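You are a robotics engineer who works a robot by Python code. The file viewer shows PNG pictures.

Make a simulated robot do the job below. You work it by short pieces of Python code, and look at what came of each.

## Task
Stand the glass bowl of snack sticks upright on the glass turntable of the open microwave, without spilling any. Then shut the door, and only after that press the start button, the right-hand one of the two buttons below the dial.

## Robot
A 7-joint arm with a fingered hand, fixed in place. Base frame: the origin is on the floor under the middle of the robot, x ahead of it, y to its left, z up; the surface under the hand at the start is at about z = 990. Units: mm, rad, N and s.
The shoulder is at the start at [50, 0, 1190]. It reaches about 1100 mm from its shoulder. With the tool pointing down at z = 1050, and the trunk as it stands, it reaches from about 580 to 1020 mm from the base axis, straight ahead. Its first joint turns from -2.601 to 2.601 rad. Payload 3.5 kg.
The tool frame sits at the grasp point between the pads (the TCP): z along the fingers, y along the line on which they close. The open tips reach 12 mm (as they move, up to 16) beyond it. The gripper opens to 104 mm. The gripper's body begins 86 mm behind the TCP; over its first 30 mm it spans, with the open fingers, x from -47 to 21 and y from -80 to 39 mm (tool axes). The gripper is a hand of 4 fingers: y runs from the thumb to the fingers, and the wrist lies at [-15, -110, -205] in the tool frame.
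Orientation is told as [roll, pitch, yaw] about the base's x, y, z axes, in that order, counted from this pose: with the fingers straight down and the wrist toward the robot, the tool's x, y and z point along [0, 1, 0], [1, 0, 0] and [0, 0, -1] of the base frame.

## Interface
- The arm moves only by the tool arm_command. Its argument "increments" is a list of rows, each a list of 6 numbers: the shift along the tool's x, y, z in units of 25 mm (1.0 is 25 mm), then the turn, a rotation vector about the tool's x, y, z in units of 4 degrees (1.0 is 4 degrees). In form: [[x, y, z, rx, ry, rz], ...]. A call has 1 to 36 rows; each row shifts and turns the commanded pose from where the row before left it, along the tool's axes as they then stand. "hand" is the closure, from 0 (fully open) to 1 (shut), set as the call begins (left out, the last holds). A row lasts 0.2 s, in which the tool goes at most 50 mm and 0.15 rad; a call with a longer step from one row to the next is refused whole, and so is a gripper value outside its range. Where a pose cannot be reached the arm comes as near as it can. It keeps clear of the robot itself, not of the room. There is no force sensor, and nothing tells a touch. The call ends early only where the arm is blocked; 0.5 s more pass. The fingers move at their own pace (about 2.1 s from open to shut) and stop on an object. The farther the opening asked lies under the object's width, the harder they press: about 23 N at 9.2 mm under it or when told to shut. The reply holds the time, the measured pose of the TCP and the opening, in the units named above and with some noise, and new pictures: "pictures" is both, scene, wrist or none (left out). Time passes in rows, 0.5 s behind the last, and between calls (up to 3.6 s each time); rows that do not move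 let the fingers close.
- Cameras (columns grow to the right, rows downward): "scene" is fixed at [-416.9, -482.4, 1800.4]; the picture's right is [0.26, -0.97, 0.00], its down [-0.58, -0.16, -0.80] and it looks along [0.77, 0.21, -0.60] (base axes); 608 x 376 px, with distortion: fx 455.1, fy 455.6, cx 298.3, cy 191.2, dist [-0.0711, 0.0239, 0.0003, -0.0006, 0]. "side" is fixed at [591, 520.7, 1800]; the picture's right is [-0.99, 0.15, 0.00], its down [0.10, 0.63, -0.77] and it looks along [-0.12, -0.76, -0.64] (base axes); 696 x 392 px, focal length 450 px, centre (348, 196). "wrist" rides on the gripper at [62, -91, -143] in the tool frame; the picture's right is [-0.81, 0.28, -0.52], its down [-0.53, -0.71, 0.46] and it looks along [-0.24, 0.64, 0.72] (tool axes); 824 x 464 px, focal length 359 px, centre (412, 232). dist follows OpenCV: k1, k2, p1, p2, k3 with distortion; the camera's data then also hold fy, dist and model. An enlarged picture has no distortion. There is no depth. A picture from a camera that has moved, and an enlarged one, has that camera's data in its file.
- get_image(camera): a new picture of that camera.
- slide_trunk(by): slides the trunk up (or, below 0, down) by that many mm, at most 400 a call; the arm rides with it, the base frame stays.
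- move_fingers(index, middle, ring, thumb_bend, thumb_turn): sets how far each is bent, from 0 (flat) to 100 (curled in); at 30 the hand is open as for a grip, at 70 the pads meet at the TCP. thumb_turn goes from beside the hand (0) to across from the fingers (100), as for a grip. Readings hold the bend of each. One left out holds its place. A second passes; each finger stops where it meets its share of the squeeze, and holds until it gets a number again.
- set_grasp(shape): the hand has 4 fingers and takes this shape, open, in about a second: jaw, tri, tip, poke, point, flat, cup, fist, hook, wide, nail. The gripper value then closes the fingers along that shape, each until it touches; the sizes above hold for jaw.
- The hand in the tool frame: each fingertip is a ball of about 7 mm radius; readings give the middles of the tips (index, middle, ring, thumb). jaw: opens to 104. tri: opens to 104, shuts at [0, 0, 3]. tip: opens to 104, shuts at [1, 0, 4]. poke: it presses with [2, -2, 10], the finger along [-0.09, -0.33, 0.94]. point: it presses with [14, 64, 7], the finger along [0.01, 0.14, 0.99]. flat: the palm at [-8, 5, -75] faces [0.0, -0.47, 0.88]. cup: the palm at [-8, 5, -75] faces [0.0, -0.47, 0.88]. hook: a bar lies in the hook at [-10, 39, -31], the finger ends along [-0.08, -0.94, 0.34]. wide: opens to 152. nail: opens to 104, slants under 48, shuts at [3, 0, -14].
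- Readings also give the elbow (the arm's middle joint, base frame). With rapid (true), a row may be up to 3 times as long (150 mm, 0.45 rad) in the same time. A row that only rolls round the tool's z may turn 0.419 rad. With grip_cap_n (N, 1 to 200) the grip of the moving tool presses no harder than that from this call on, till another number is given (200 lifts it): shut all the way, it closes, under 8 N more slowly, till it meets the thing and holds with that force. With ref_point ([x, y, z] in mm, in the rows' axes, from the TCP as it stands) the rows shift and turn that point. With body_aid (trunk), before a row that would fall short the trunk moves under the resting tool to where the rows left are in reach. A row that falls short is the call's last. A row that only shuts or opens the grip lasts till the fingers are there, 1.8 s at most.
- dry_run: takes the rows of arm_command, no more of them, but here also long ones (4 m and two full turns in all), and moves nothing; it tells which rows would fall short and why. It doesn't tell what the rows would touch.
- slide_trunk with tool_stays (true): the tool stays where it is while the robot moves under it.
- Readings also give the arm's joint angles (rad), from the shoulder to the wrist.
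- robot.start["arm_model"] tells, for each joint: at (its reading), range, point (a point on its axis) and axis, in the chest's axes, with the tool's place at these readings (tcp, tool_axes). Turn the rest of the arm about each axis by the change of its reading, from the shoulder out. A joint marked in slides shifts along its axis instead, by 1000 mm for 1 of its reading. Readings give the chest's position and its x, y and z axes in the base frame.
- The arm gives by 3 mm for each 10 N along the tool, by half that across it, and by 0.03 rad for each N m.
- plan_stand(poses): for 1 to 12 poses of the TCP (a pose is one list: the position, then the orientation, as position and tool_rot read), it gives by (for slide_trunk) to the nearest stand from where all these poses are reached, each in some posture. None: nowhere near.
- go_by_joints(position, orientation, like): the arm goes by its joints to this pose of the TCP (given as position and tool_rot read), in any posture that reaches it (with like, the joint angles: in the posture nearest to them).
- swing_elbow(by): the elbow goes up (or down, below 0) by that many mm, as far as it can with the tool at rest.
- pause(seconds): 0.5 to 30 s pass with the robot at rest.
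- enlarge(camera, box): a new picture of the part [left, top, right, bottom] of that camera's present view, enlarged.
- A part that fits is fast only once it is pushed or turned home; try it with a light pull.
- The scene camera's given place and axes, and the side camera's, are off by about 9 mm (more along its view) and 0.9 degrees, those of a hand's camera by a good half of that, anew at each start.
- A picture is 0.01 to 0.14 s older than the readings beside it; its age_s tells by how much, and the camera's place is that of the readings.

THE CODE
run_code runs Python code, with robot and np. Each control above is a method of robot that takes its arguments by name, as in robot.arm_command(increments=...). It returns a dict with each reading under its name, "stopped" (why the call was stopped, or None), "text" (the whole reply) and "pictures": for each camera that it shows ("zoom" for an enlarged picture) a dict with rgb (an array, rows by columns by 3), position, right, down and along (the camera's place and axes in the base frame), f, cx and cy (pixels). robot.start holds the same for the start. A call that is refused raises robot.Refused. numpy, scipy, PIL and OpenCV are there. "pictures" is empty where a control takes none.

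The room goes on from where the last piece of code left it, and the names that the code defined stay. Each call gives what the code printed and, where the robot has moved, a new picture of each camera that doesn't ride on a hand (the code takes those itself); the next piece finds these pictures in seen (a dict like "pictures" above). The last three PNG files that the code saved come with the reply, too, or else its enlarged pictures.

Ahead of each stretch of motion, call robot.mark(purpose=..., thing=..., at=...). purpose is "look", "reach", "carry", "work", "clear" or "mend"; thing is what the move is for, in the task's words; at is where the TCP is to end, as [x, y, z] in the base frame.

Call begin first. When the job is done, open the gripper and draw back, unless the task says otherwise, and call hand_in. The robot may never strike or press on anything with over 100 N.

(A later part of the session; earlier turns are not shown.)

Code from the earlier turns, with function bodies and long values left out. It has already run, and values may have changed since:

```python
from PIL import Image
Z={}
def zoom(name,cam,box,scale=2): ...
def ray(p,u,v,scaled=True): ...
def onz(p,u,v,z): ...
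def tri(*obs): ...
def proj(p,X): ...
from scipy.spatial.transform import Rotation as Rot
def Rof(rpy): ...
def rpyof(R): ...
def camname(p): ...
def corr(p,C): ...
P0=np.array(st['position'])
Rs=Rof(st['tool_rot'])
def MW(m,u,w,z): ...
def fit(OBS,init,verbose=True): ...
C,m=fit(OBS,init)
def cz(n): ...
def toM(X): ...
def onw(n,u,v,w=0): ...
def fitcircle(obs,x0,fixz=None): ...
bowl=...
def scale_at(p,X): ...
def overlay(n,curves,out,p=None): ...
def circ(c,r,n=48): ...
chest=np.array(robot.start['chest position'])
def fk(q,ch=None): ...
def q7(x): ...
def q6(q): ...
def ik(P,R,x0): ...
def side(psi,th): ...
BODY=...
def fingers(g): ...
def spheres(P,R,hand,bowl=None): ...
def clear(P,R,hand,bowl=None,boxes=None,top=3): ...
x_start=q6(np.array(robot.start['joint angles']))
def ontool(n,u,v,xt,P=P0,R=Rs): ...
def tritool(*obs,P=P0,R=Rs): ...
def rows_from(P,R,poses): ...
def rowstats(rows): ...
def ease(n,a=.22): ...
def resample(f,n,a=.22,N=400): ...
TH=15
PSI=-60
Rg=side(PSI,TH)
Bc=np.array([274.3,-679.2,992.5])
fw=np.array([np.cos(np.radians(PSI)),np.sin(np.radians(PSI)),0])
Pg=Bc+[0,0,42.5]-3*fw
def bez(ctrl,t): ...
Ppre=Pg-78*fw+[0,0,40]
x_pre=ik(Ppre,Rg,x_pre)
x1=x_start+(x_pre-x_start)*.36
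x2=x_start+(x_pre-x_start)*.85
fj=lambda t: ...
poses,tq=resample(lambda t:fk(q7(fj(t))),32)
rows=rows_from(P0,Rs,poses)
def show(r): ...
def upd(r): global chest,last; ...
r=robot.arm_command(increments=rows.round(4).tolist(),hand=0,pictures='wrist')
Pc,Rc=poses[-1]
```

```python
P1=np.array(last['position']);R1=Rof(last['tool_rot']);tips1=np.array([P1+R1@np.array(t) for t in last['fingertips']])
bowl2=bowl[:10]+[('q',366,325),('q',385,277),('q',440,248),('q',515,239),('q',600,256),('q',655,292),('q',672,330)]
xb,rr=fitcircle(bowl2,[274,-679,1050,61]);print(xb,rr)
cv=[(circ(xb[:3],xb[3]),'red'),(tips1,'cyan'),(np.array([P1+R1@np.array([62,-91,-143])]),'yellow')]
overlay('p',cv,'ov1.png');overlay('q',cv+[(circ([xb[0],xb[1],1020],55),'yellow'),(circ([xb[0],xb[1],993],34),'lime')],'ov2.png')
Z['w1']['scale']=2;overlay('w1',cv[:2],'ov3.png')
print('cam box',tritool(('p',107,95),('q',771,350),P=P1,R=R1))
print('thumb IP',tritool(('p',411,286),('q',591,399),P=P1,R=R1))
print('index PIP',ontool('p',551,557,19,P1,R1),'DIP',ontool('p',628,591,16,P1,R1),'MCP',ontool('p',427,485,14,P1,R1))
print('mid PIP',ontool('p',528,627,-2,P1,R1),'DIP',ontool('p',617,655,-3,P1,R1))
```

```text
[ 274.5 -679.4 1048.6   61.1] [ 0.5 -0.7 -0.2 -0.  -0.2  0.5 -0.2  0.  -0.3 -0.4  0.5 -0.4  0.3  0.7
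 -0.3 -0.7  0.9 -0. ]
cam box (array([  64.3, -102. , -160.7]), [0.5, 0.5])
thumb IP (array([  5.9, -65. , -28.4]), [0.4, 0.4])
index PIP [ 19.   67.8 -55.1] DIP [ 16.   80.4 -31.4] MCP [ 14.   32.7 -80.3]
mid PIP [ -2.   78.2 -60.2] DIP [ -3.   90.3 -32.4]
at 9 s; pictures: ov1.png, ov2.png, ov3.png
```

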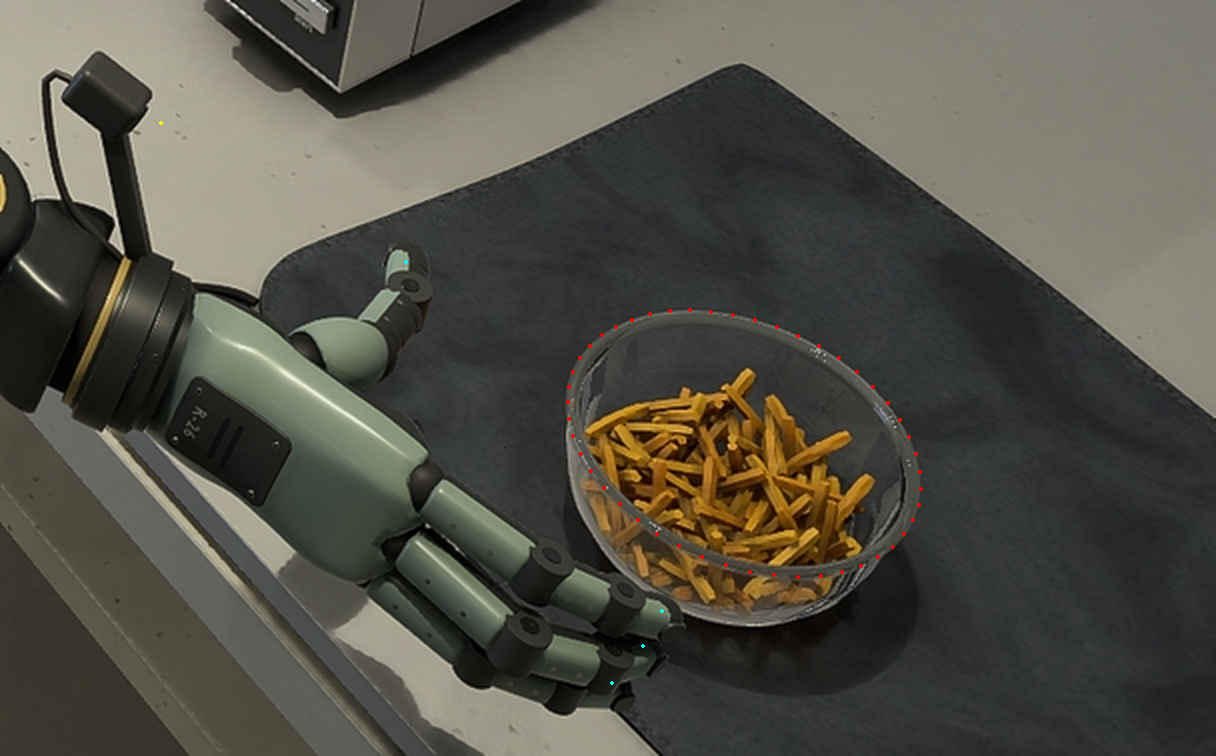

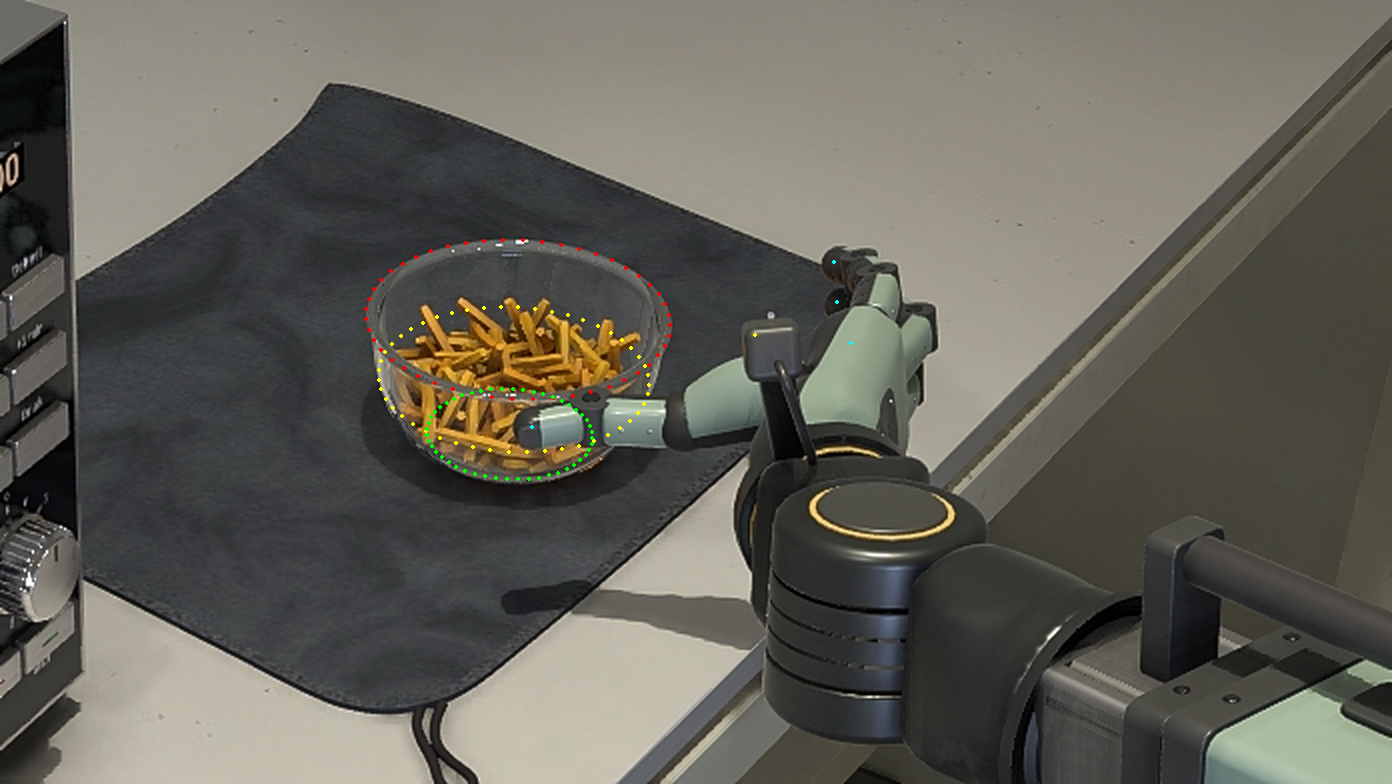

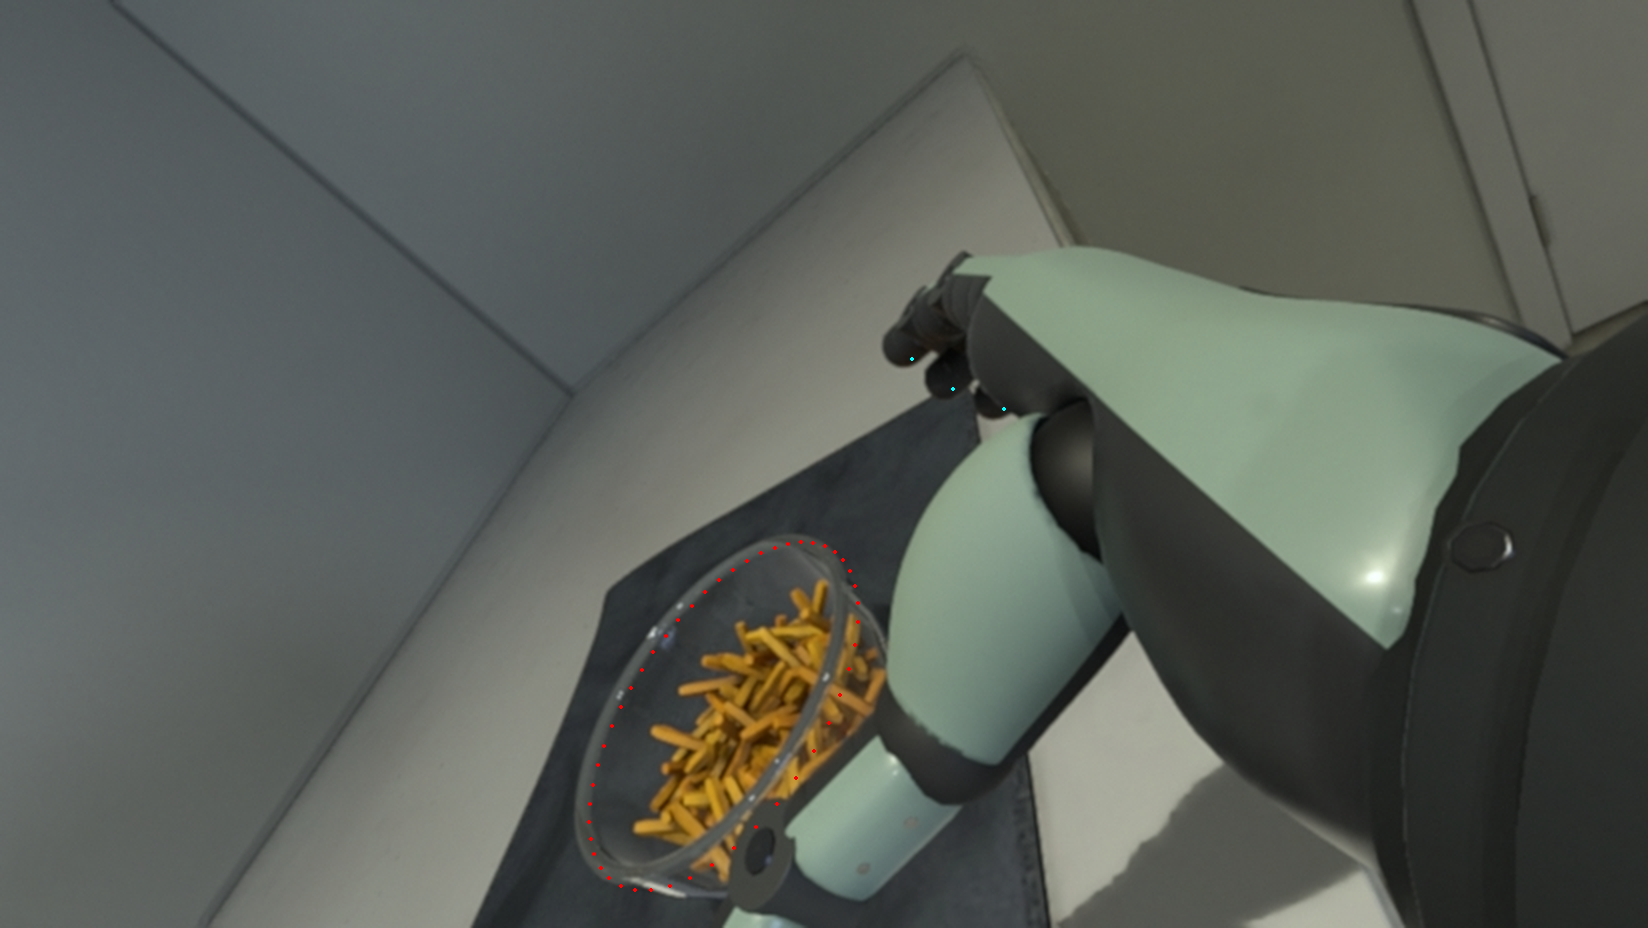

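```python
Bc=np.array([274.5,-679.4,992.5])
Pg=Bc-8*Rg[:,1]+[0,0,40]
def slerp(Ra,Rb,t): return Ra@Rot.from_rotvec(t*Rot.from_matrix(Ra.T@Rb).as_rotvec()).as_matrix()
def cur(): return np.array(last['position'],float),Rof(last['tool_rot'])
P,R=cur()
mid=Pg-40*fw+5*Rg[:,1]+[0,0,3]
poses,tq=resample(lambda t:(bez([P,mid,Pg],t),slerp(R,Rg,t)),8,a=.4)
for p,r_ in poses:
    d=[np.linalg.norm((p+r_@np.array(t))[:2]-Bc[:2])-7-61 for t in last['fingertips']];print(p.round(),np.round(d))
rows=rows_from(P,R,poses);print(rowstats(rows))
robot.mark(purpose='reach',thing='glass bowl of snack sticks',at=Pg.round().tolist())
r=robot.arm_command(increments=rows.round(4).tolist(),pictures='wrist');upd(r);print('err',np.array(r['position'])-Pg)
Z['w2']=r['pictures']['wrist'];Image.fromarray(Z['w2']['rgb']).save('w2.png')
zoom('p2','scene',[415,260,535,360],2)
zoom('q2','side',[360,105,445,170],2)
```

```text
[ 237. -613. 1073.] [52. 55. 62. 58.]
[ 241. -619. 1066.] [45. 49. 56. 53.]
[ 248. -629. 1056.] [37. 40. 47. 45.]
[ 256. -640. 1047.] [28. 30. 37. 38.]
[ 264. -652. 1040.] [19. 21. 27. 32.]
[ 273. -664. 1035.] [12. 14. 18. 28.]
[ 279. -672. 1033.] [ 8.  9. 13. 26.]
[ 281. -675. 1032.] [ 6.  8. 11. 26.]
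n=8 maxstep 16.3 mm 0.001 rad
{'stopped': None, 'time_s': 10.7, 'position': [281.7, -675.2, 1033.2], 'tool_rot': [1.305, 0.001, -2.615], 'finger_gap': 152.1, 'bend': [14.0, 16.0, 13.0, 0.0, 100.0], 'fingertips': [[6.1, 81.5, -13.5], [-10.8, 82.3, -12.8], [-27.6, 83.7, -17.3], [-0.9, -84.4, -16.2]], 'joint angles': [1.101, 1.34, 0.045, 0.066, 1.609, 0.592, -0.063], 'chest position': [-0.8, -0.7, 1189.1]}
err [0.27179677 0.2        0.7       ]
at 11 s; pictures: scene, side, w2.png, p2.png, q2.png
```

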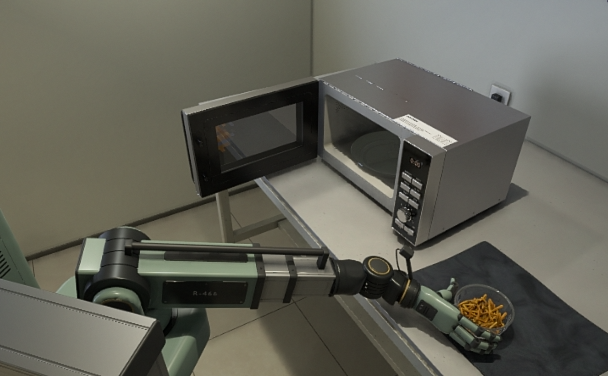

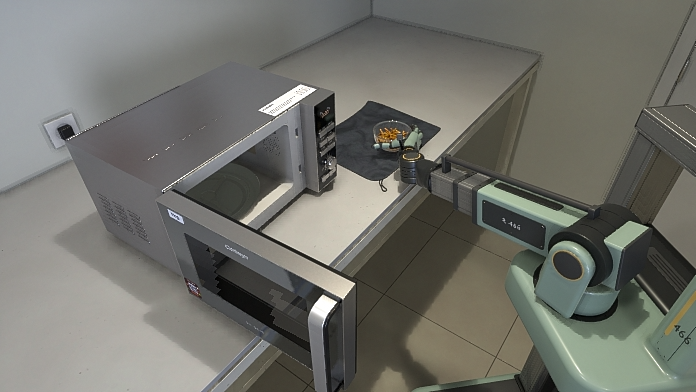

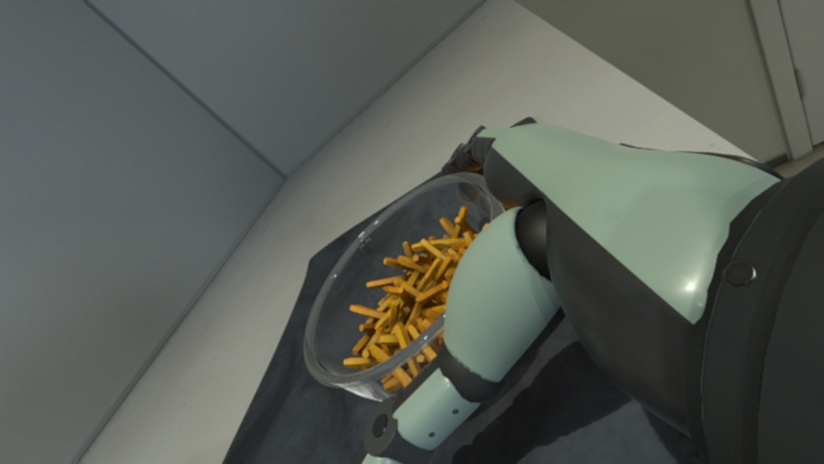

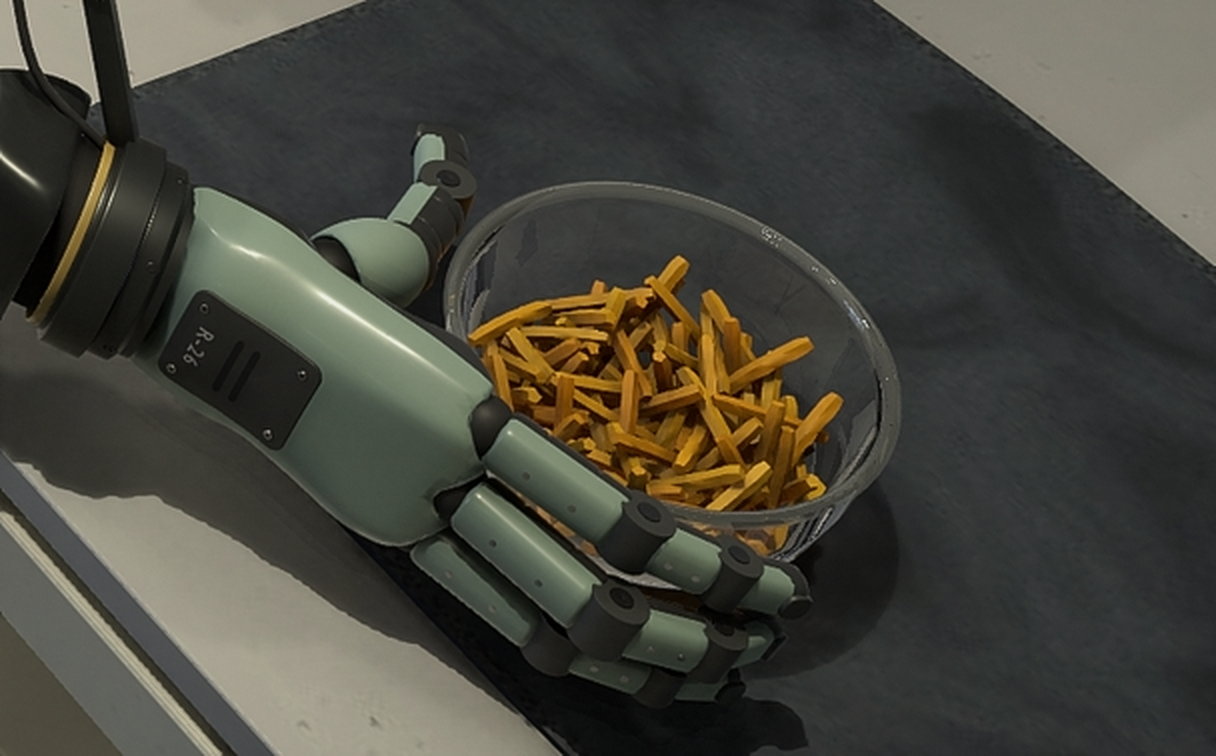

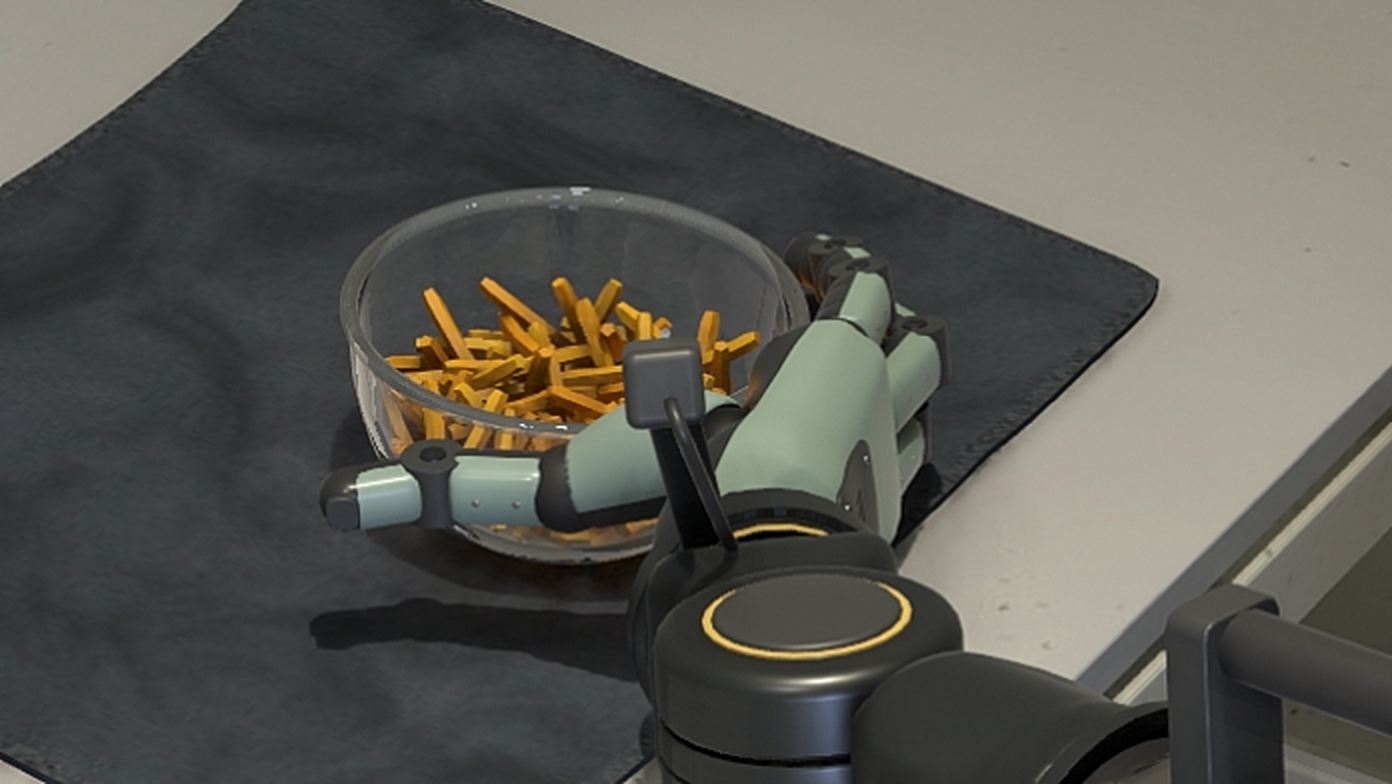

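```python
r=robot.arm_command(increments=[[0]*6],hand=1,grip_cap_n=14,pictures='wrist');upd(r);print(r['text'][-200:])
Z['w3']=r['pictures']['wrist'];Image.fromarray(Z['w3']['rgb']).save('w3.png')
zoom('p3','scene',[415,260,535,360],2)
zoom('q3','side',[360,105,445,170],2)
```

```text
{'stopped': None, 'time_s': 13.4, 'position': [281.5, -675.1, 1033.1], 'tool_rot': [1.305, 0.001, -2.615], 'finger_gap': 121.1, 'bend': [25.0, 27.0, 28.0, 21.0, 98.0], 'fingertips': [[5.8, 69.0, -5.1], [-10.4, 64.3, 0.1], [-26.3, 63.2, -2.5], [0.3, -55.8, 0.6]], 'joint angles': [1.101, 1.339, 0.045, 0.066, 1.607, 0.592, -0.061], 'chest position': [-0.9, -0.6, 1189.1]}
n about the tool's z of: [1.047, -4.538]
trunk travel left (down, up): [-675.0, 35.0]
chest position: [-0.9, -0.6, 1189.1]
chest axes: [[1.0, 0.0, 0.0008], [0.0, 1.0, 0.0003], [-0.0008, -0.0003, 1.0]]
at 13 s; pictures: scene, side, w3.png, p3.png, q3.png
```

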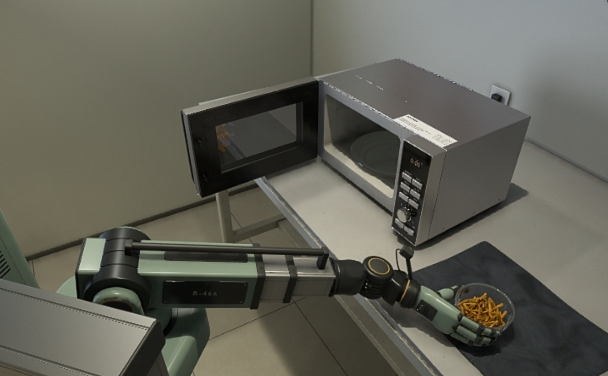

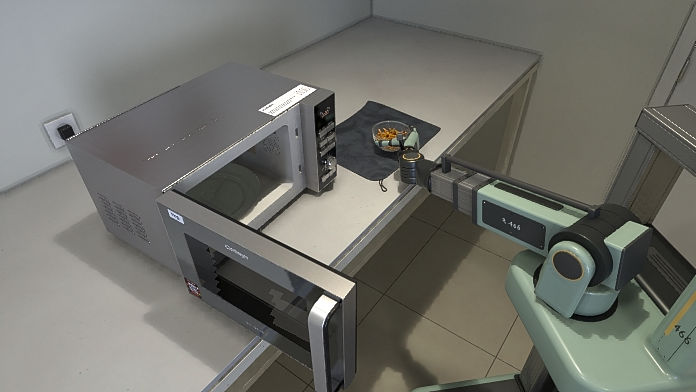

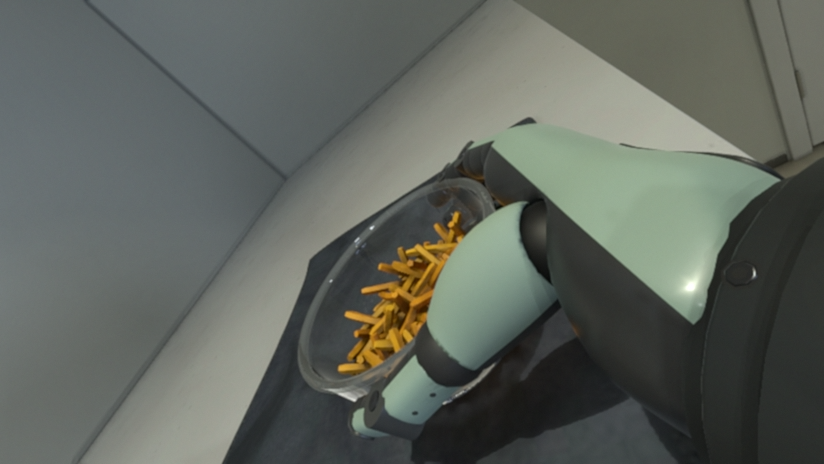

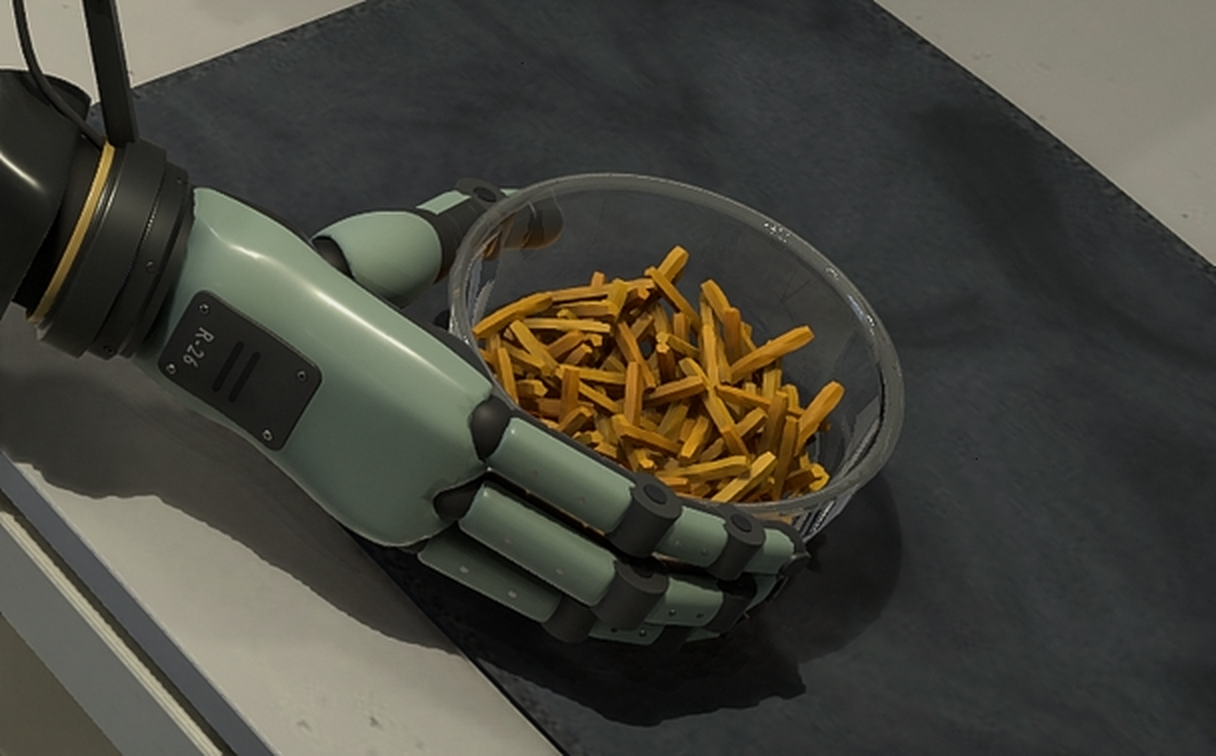

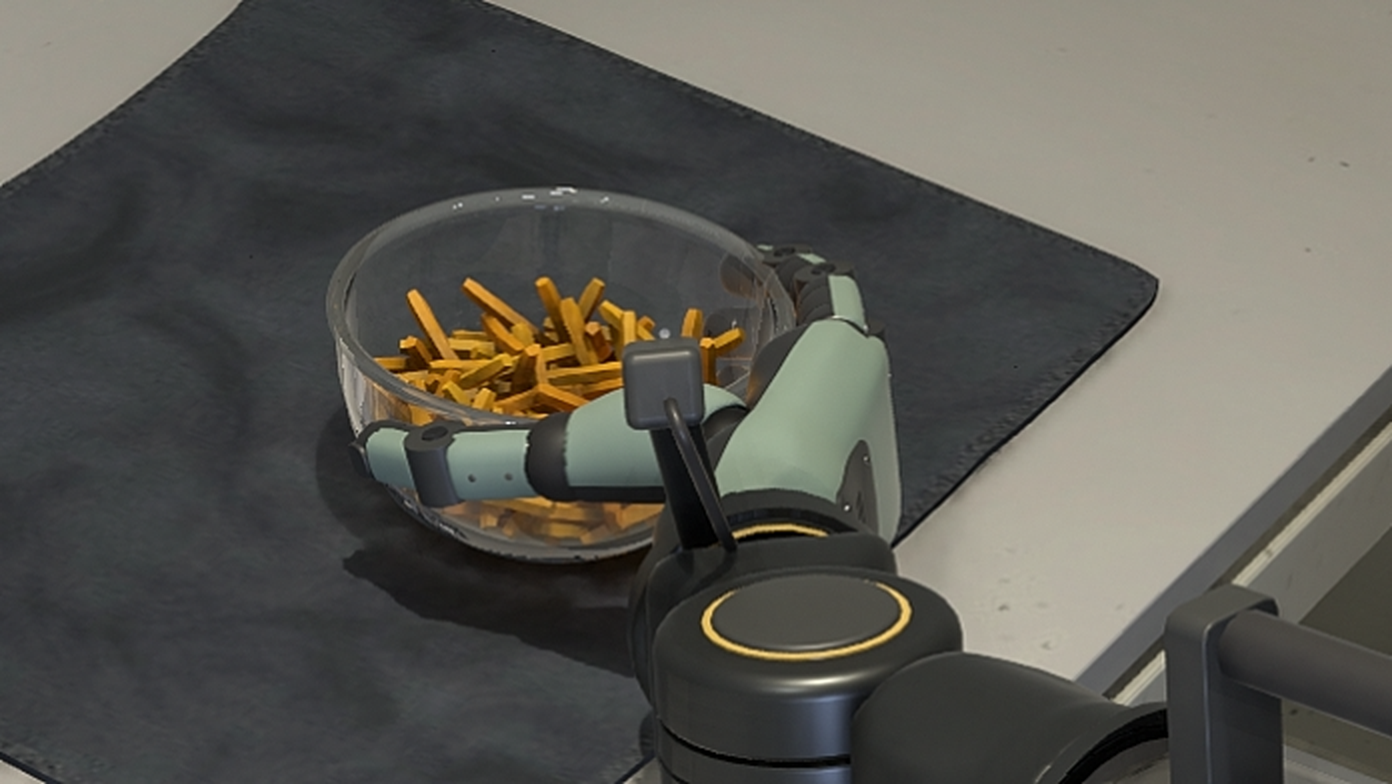

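```python
P,R=cur()
rim3=[('p3',449,290),('p3',470,230),('p3',530,186),('p3',610,173),('p3',700,186),('p3',790,227),('p3',860,285),('p3',900,355),('p3',898,430),
('q3',326,305),('q3',350,248),('q3',420,205),('q3',540,186),('q3',650,196),('q3',730,228)]
xb,rr=fitcircle(rim3,[278,-679,1050,61]);print(xb,rr)
bowl_t=R.T@(np.array([xb[0],xb[1],992.5])-P);print('bowl base in tool',bowl_t)
# flat of turntable
for z in (1054,1057,1060,1063):
    print(z,[round(np.linalg.norm(onz(cz(n),u,v,z)[:2]-[820,-431.1]),1) for n,u,v in [('n',491,292),('n',520,262),('n',545,245),('o',565,298),('o',590,319),('o',612,345),('o',570,548),('o',612,490)]])
BODY[6]=((64,-102,-161),17);BODY[7]=((58,-115,-185),12)
def fromM(u,w,z): return MW(m,u,w,z)
Rp=side(-20,TH)
Pplace=np.array([820,-431.1,1059.5])-Rp@bowl_t;print('place',Pplace,toM(Pplace))
Plift=P+[0,0,30]-6*fw
uT=toM(Pplace)[0]
Pfront=fromM(uT+8,-55,1123)
ctrl=[Plift,fromM(720,-170,1115),fromM(520,-215,1125),fromM(300,-230,1125),fromM(uT+15,-140,1123),Pfront]
psis=[-60,-62,-76,-62,-22,-20]
fc=lambda t:(bez(ctrl,t),side(bez(psis,t),TH))
posesC,tq=resample(fc,26,a=.3)
x=q6(np.array(last['joint angles']))
for p,r_ in posesC:
    x=ik(p,r_,x);print(toM(p).round(),x.round(2),clear(p,r_,fingers(125),bowl_t,top=2))
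print(rowstats(rows_from(Plift,Rg,posesC)))
```

```text
[ 277.5 -680.4 1049.3   61.1] [ 0.2 -0.3 -0.2 -0.2  0.3  0.4  0.7  0.3 -0.6  0.1 -0.5 -0.3 -0.8  0.6
  0.2 -0. ]
bowl base in tool [-38.49284213   6.16242508  13.14441408]
1054 [np.float64(98.1), np.float64(97.5), np.float64(97.3), np.float64(98.9), np.float64(98.0), np.float64(97.8), np.float64(105.2), np.float64(101.5)]
1057 [np.float64(96.9), np.float64(95.2), np.float64(94.4), np.float64(96.8), np.float64(96.4), np.float64(96.9), np.float64(108.0), np.float64(103.5)]
1060 [np.float64(96.0), np.float64(93.2), np.float64(91.7), np.float64(94.7), np.float64(95.0), np.float64(96.2), np.float64(110.8), np.float64(105.6)]
1063 [np.float64(95.4), np.float64(91.5), np.float64(89.2), np.float64(92.8), np.float64(93.7), np.float64(95.6), np.float64(113.7), np.float64(107.8)]
place [ 819.53869636 -424.37418341 1100.08325505] [ 193.6445567   146.44470063 1100.08325505]
[ 736.  -97. 1065.] [ 1.1   1.4   0.1   1.69  0.6  -0.15] [(32, 'table', 'base'), (156, 'panel', 'h6')]
[ 733. -105. 1070.] [ 1.1   1.41  0.09  1.7   0.61 -0.17] [(38, 'table', 'base'), (158, 'panel', 'f9')]
[ 724. -117. 1078.] [ 1.08  1.42  0.07  1.71  0.64 -0.18] [(46, 'table', 'base'), (153, 'panel', 'f9')]
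[ 709. -131. 1086.] [ 1.06  1.43  0.06  1.73  0.68 -0.19] [(54, 'table', 'base'), (143, 'panel', 'f9')]
[ 687. -145. 1094.] [ 1.01  1.44  0.04  1.74  0.75 -0.19] [(62, 'table', 'base'), (129, 'panel', 'f9')]
[ 659. -158. 1101.] [ 0.95  1.45  0.02  1.74  0.83 -0.19] [(68, 'table', 'base'), (115, 'panel', 'f9')]
[ 627. -169. 1106.] [ 0.87  1.46  0.01  1.75  0.91 -0.18] [(74, 'table', 'base'), (102, 'panel', 'f9')]
[ 593. -177. 1111.] [ 0.78  1.47 -0.01  1.75  1.   -0.17] [(78, 'table', 'base'), (91, 'dial', 'f9')]
[ 558. -184. 1114.] [ 0.7   1.47 -0.02  1.76  1.08 -0.16] [(81, 'table', 'base'), (86, 'dial', 'rim')]
[ 523. -189. 1117.] [ 0.61  1.48 -0.02  1.76  1.15 -0.15] [(75, 'dial', 'rim'), (79, 'panel', 'rim')]
[ 488. -192. 1119.] [ 0.52  1.48 -0.02  1.76  1.21 -0.14] [(68, 'dial', 'rim'), (80, 'panel', 'rim')]
[ 455. -193. 1120.] [ 0.45  1.49 -0.02  1.76  1.26 -0.14] [(69, 'dial', 'rim'), (81, 'panel', 'rim')]
[ 422. -192. 1121.] [ 0.38  1.49 -0.02  1.76  1.29 -0.14] [(70, 'dial', 'rim'), (80, 'panel', 'rim')]
[ 390. -189. 1122.] [ 0.31  1.5  -0.02  1.77  1.3  -0.14] [(71, 'dial', 'rim'), (79, 'panel', 'rim')]
[ 360. -184. 1123.] [ 0.26  1.5  -0.01  1.77  1.3  -0.14] [(78, 'panel', 'rim'), (81, 'dial', 'rim')]
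[ 332. -178. 1123.] [ 0.22  1.5  -0.    1.77  1.28 -0.15] [(86, 'panel', 'rim'), (90, 'dial', 'rim')]
[ 306. -170. 1123.] [ 0.19  1.5   0.    1.77  1.24 -0.16] [(91, 'table', 'base'), (93, 'panel', 'rim')]
[ 282. -159. 1124.] [ 0.17  1.5   0.01  1.77  1.19 -0.17] [(91, 'table', 'base'), (101, 'panel', 'rim')]
[ 260. -147. 1124.] [ 0.17  1.5   0.02  1.77  1.12 -0.19] [(91, 'table', 'base'), (102, 'door', 'h5')]
[ 242. -132. 1123.] [ 0.17  1.51  0.02  1.77  1.04 -0.21] [(91, 'table', 'base'), (98, 'mw_bot', 'base')]
[ 226. -116. 1123.] [ 0.19  1.51  0.03  1.78  0.96 -0.23] [(84, 'mw_bot', 'base'), (91, 'table', 'base')]
[ 215.  -99. 1123.] [ 0.21  1.51  0.05  1.79  0.89 -0.25] [(69, 'mw_bot', 'base'), (74, 'ttrim', 'base')]
[ 208.  -83. 1123.] [ 0.23  1.51  0.06  1.8   0.82 -0.27] [(57, 'mw_bot', 'base'), (58, 'ttrim', 'base')]
[ 204.  -68. 1123.] [ 0.24  1.51  0.07  1.81  0.78 -0.28] [(44, 'ttrim', 'base'), (48, 'mw_bot', 'base')]
[ 202.  -59. 1123.] [ 0.26  1.51  0.08  1.81  0.76 -0.29] [(35, 'ttrim', 'base'), (43, 'mw_bot', 'base')]
[ 202.  -55. 1123.] [ 0.26  1.51  0.08  1.81  0.76 -0.3 ] [(32, 'ttrim', 'base'), (42, 'mw_bot', 'base')]
n=26 maxstep 35.5 mm 0.075 rad
at 13 s; pictures: none, as the robot has not moved
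```

```python
ctrl=[Plift,fromM(715,-150,1115),fromM(520,-185,1125),fromM(300,-215,1125),fromM(uT+15,-135,1123),Pfront]
psis=[-60,-66,-80,-60,-22,-20]
fc=lambda t:(bez(ctrl,t),side(bez(psis,t),TH))
posesC,tq=resample(fc,26,a=.3)
x=q6(np.array(last['joint angles']))
for p,r_ in posesC:
    x=ik(p,r_,x);print(toM(p).round(),x.round(3),clear(p,r_,fingers(125),bowl_t,top=1))
lift=[(P+(Plift-P)*s,slerp(R,Rg,s)) for s in ease(5,.5)]
rows=rows_from(P,R,lift+posesC);print(rowstats(rows))
print(robot.dry_run(increments=rows.round(4).tolist())['text'])
```

```text
[ 736.  -96. 1065.] [ 1.097  1.398  0.098  1.686  0.606 -0.155] [(33, 'table', 'base')]
[ 732. -103. 1071.] [ 1.088  1.407  0.091  1.699  0.629 -0.166] [(38, 'table', 'base')]
[ 722. -112. 1079.] [ 1.067  1.42   0.081  1.715  0.673 -0.177] [(46, 'table', 'base')]
[ 706. -122. 1087.] [ 1.03   1.433  0.068  1.729  0.736 -0.184] [(54, 'table', 'base')]
[ 683. -133. 1095.] [ 0.978  1.446  0.054  1.739  0.815 -0.184] [(62, 'table', 'base')]
[ 655. -143. 1101.] [ 0.912  1.457  0.04   1.746  0.901 -0.179] [(69, 'table', 'base')]
[ 622. -152. 1107.] [ 0.837  1.467  0.028  1.752  0.988 -0.171] [(74, 'table', 'base')]
[ 588. -159. 1111.] [ 0.757  1.475  0.018  1.756  1.07  -0.163] [(72, 'dial', 'f9')]
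[ 554. -165. 1114.] [ 0.676  1.481  0.011  1.759  1.141 -0.155] [(65, 'dial', 'f9')]
[ 520. -170. 1117.] [ 0.596  1.486  0.006  1.761  1.201 -0.149] [(59, 'dial', 'rim')]
[ 486. -173. 1119.] [ 0.52   1.49   0.003  1.763  1.249 -0.143] [(50, 'dial', 'rim')]
[ 453. -174. 1120.] [ 4.490e-01  1.494e+00  1.000e-03  1.765e+00  1.283e+00 -1.400e-01] [(52, 'dial', 'rim')]
[ 421. -174. 1121.] [ 0.384  1.497  0.002  1.766  1.303 -0.139] [(54, 'dial', 'rim')]
[ 391. -173. 1122.] [ 0.327  1.499  0.003  1.767  1.308 -0.141] [(57, 'dial', 'rim')]
[ 361. -170. 1123.] [ 0.278  1.501  0.005  1.767  1.298 -0.144] [(64, 'panel', 'rim')]
[ 334. -165. 1123.] [ 0.238  1.503  0.008  1.768  1.274 -0.151] [(75, 'panel', 'rim')]
[ 308. -158. 1123.] [ 0.209  1.504  0.012  1.768  1.235 -0.161] [(82, 'panel', 'rim')]
[ 284. -150. 1124.] [ 0.189  1.505  0.017  1.768  1.182 -0.173] [(91, 'table', 'base')]
[ 263. -140. 1124.] [ 0.181  1.505  0.022  1.77   1.116 -0.189] [(91, 'table', 'base')]
[ 244. -127. 1123.] [ 0.182  1.506  0.029  1.774  1.04  -0.207] [(91, 'table', 'base')]
[ 228. -113. 1123.] [ 0.193  1.507  0.037  1.78   0.961 -0.228] [(81, 'mw_bot', 'base')]
[ 216.  -98. 1123.] [ 0.21   1.508  0.047  1.788  0.887 -0.249] [(68, 'mw_bot', 'base')]
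[ 208.  -82. 1123.] [ 0.229  1.51   0.057  1.797  0.826 -0.269] [(56, 'mw_bot', 'base')]
[ 204.  -68. 1123.] [ 0.245  1.511  0.068  1.805  0.785 -0.285] [(44, 'ttrim', 'base')]
[ 202.  -58. 1123.] [ 0.256  1.512  0.076  1.81   0.765 -0.293] [(35, 'ttrim', 'base')]
[ 202.  -55. 1123.] [ 0.259  1.512  0.079  1.812  0.76  -0.295] [(32, 'ttrim', 'base')]
n=31 maxstep 35.2 mm 0.077 rad
would fall short: row 18 (row 18: joint 3, 4 at its end (1 is at the shoulder); short by 33.0 mm and 0.052 rad; another posture of the arm reaches the last pose; with body_aid the robot looks for a place from which the rows are in reach)
fingertips at the last pose, as now bent (base frame): [[638.0, -362.0, 1129.0], [640.0, -359.0, 1112.0], [634.0, -355.0, 1097.0], [685.0, -247.0, 1122.0]]
at 13 s; pictures: scene, side
```

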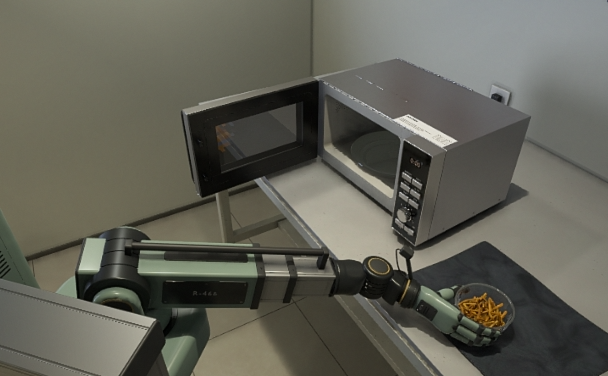

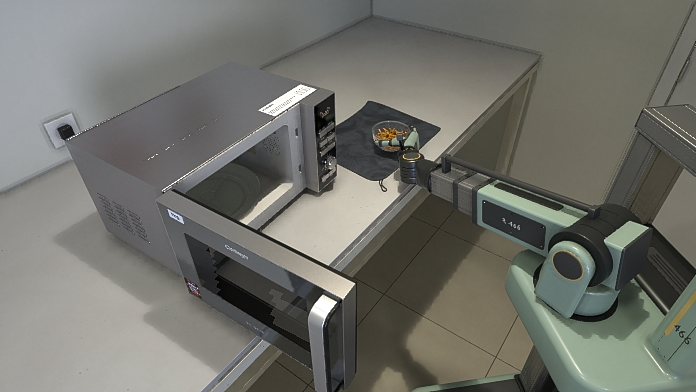

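```python
np.set_printoptions(suppress=True,linewidth=160)
psis=[-60,-67,-92,-67,-22,-20]
posesC,tq=resample(fc,26,a=.3)
x=q6(np.array(last['joint angles']))
for p,r_ in posesC[4:22]:
    x=ik(p,r_,x);print(toM(p).round(),x.round(3),clear(p,r_,fingers(125),bowl_t,top=2))
rows=rows_from(P,R,lift+posesC);print(rowstats(rows))
print(robot.dry_run(increments=rows.round(4).tolist())['text'])
```

```text
[ 685. -132. 1094.] [ 0.966  1.447  0.06   1.739  0.864 -0.174] [(62, 'table', 'base'), (121, 'panel', 'f9')]
[ 657. -142. 1101.] [ 0.896  1.459  0.05   1.747  0.971 -0.165] [(68, 'table', 'base'), (101, 'panel', 'f9')]
[ 624. -151. 1106.] [ 0.816  1.469  0.042  1.753  1.08  -0.155] [(74, 'table', 'base'), (83, 'panel', 'f9')]
[ 589. -159. 1111.] [ 0.731  1.478  0.035  1.758  1.18  -0.144] [(70, 'dial', 'f9'), (72, 'panel', 'f9')]
[ 553. -165. 1114.] [ 0.647  1.485  0.03   1.762  1.265 -0.134] [(60, 'dial', 'f9'), (70, 'panel', 'rim')]
[ 517. -170. 1117.] [ 0.564  1.491  0.027  1.766  1.333 -0.127] [(58, 'dial', 'rim'), (60, 'panel', 'rim')]
[ 481. -173. 1119.] [ 0.486  1.495  0.025  1.769  1.383 -0.121] [(51, 'dial', 'rim'), (63, 'panel', 'rim')]
[ 447. -174. 1121.] [ 0.414  1.499  0.024  1.77   1.415 -0.118] [(53, 'dial', 'rim'), (64, 'panel', 'rim')]
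[ 414. -174. 1122.] [ 0.35   1.501  0.024  1.771  1.428 -0.118] [(54, 'dial', 'rim'), (63, 'panel', 'rim')]
[ 383. -172. 1122.] [ 0.295  1.503  0.025  1.771  1.424 -0.121] [(60, 'dial', 'rim'), (63, 'panel', 'rim')]
[ 355. -169. 1123.] [ 0.249  1.505  0.025  1.771  1.402 -0.127] [(66, 'panel', 'rim'), (72, 'dial', 'rim')]
[ 328. -163. 1123.] [ 0.212  1.506  0.026  1.77   1.365 -0.136] [(77, 'panel', 'rim'), (83, 'dial', 'rim')]
[ 303. -157. 1123.] [ 0.186  1.506  0.028  1.769  1.312 -0.147] [(85, 'panel', 'rim'), (91, 'table', 'base')]
[ 281. -148. 1124.] [ 0.171  1.507  0.029  1.769  1.246 -0.161] [(91, 'table', 'base'), (96, 'door', 'h5')]
[ 260. -138. 1124.] [ 0.166  1.507  0.032  1.77   1.166 -0.179] [(91, 'table', 'base'), (93, 'door', 'h5')]
[ 242. -126. 1123.] [ 0.172  1.507  0.035  1.773  1.078 -0.199] [(91, 'table', 'base'), (93, 'door', 'h5')]
[ 227. -112. 1123.] [ 0.186  1.508  0.041  1.778  0.988 -0.222] [(80, 'mw_bot', 'base'), (87, 'ttrim', 'base')]
[ 216.  -98. 1123.] [ 0.205  1.509  0.049  1.787  0.903 -0.245] [(68, 'mw_bot', 'base'), (72, 'ttrim', 'base')]
n=31 maxstep 36.8 mm 0.086 rad
every row is in reach
fingertips at the last pose, as now bent (base frame): [[638.0, -363.0, 1129.0], [640.0, -359.0, 1112.0], [635.0, -355.0, 1097.0], [685.0, -247.0, 1122.0]]
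at 13 s; pictures: scene, side
```

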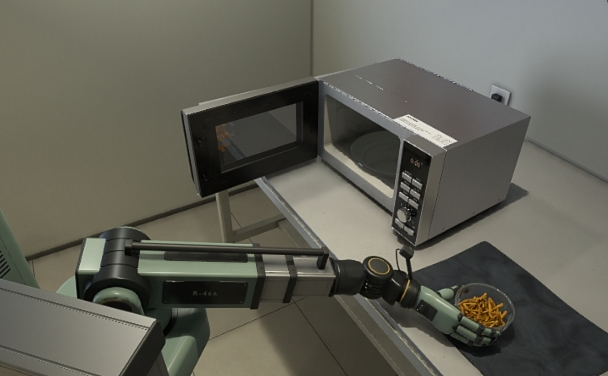

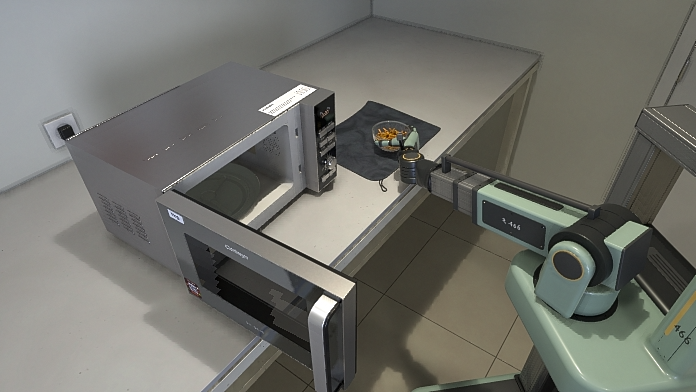

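```python
robot.mark(purpose='carry',thing='glass bowl of snack sticks',at=Pplace.round().tolist())
r=robot.arm_command(increments=rows[:5].round(4).tolist(),pictures='wrist');upd(r)
Z['w4']=r['pictures']['wrist'];Image.fromarray(Z['w4']['rgb']).save('w4.png')
zoom('p4','scene',[415,250,535,350],2)
zoom('q4','side',[360,100,445,165],2)
P,R=cur();B=P+R@bowl_t
overlay('p4',[(circ(B+[0,0,56.8],61.1),'red')],'p4.png');overlay('q4',[(circ(B+[0,0,56.8],61.1),'red')],'q4.png')
```

```text
{'stopped': None, 'time_s': 14.9, 'position': [277.4, -670.7, 1063.3], 'tool_rot': [1.303, 0.001, -2.622], 'finger_gap': 119.0, 'bend': [25.0, 27.0, 27.0, 36.0, 98.0], 'fingertips': [[5.3, 69.3, -4.9], [-12.1, 64.3, 1.1], [-27.6, 64.0, -2.3], [-0.9, -55.9, 2.3]], 'joint angles': [1.1, 1.398, 0.04, 0.061, 1.695, 0.607, -0.166], 'chest position': [-0.8, -0.8, 1189.0]}
at 15 s; pictures: scene, side, w4.png, p4.png, q4.png
```

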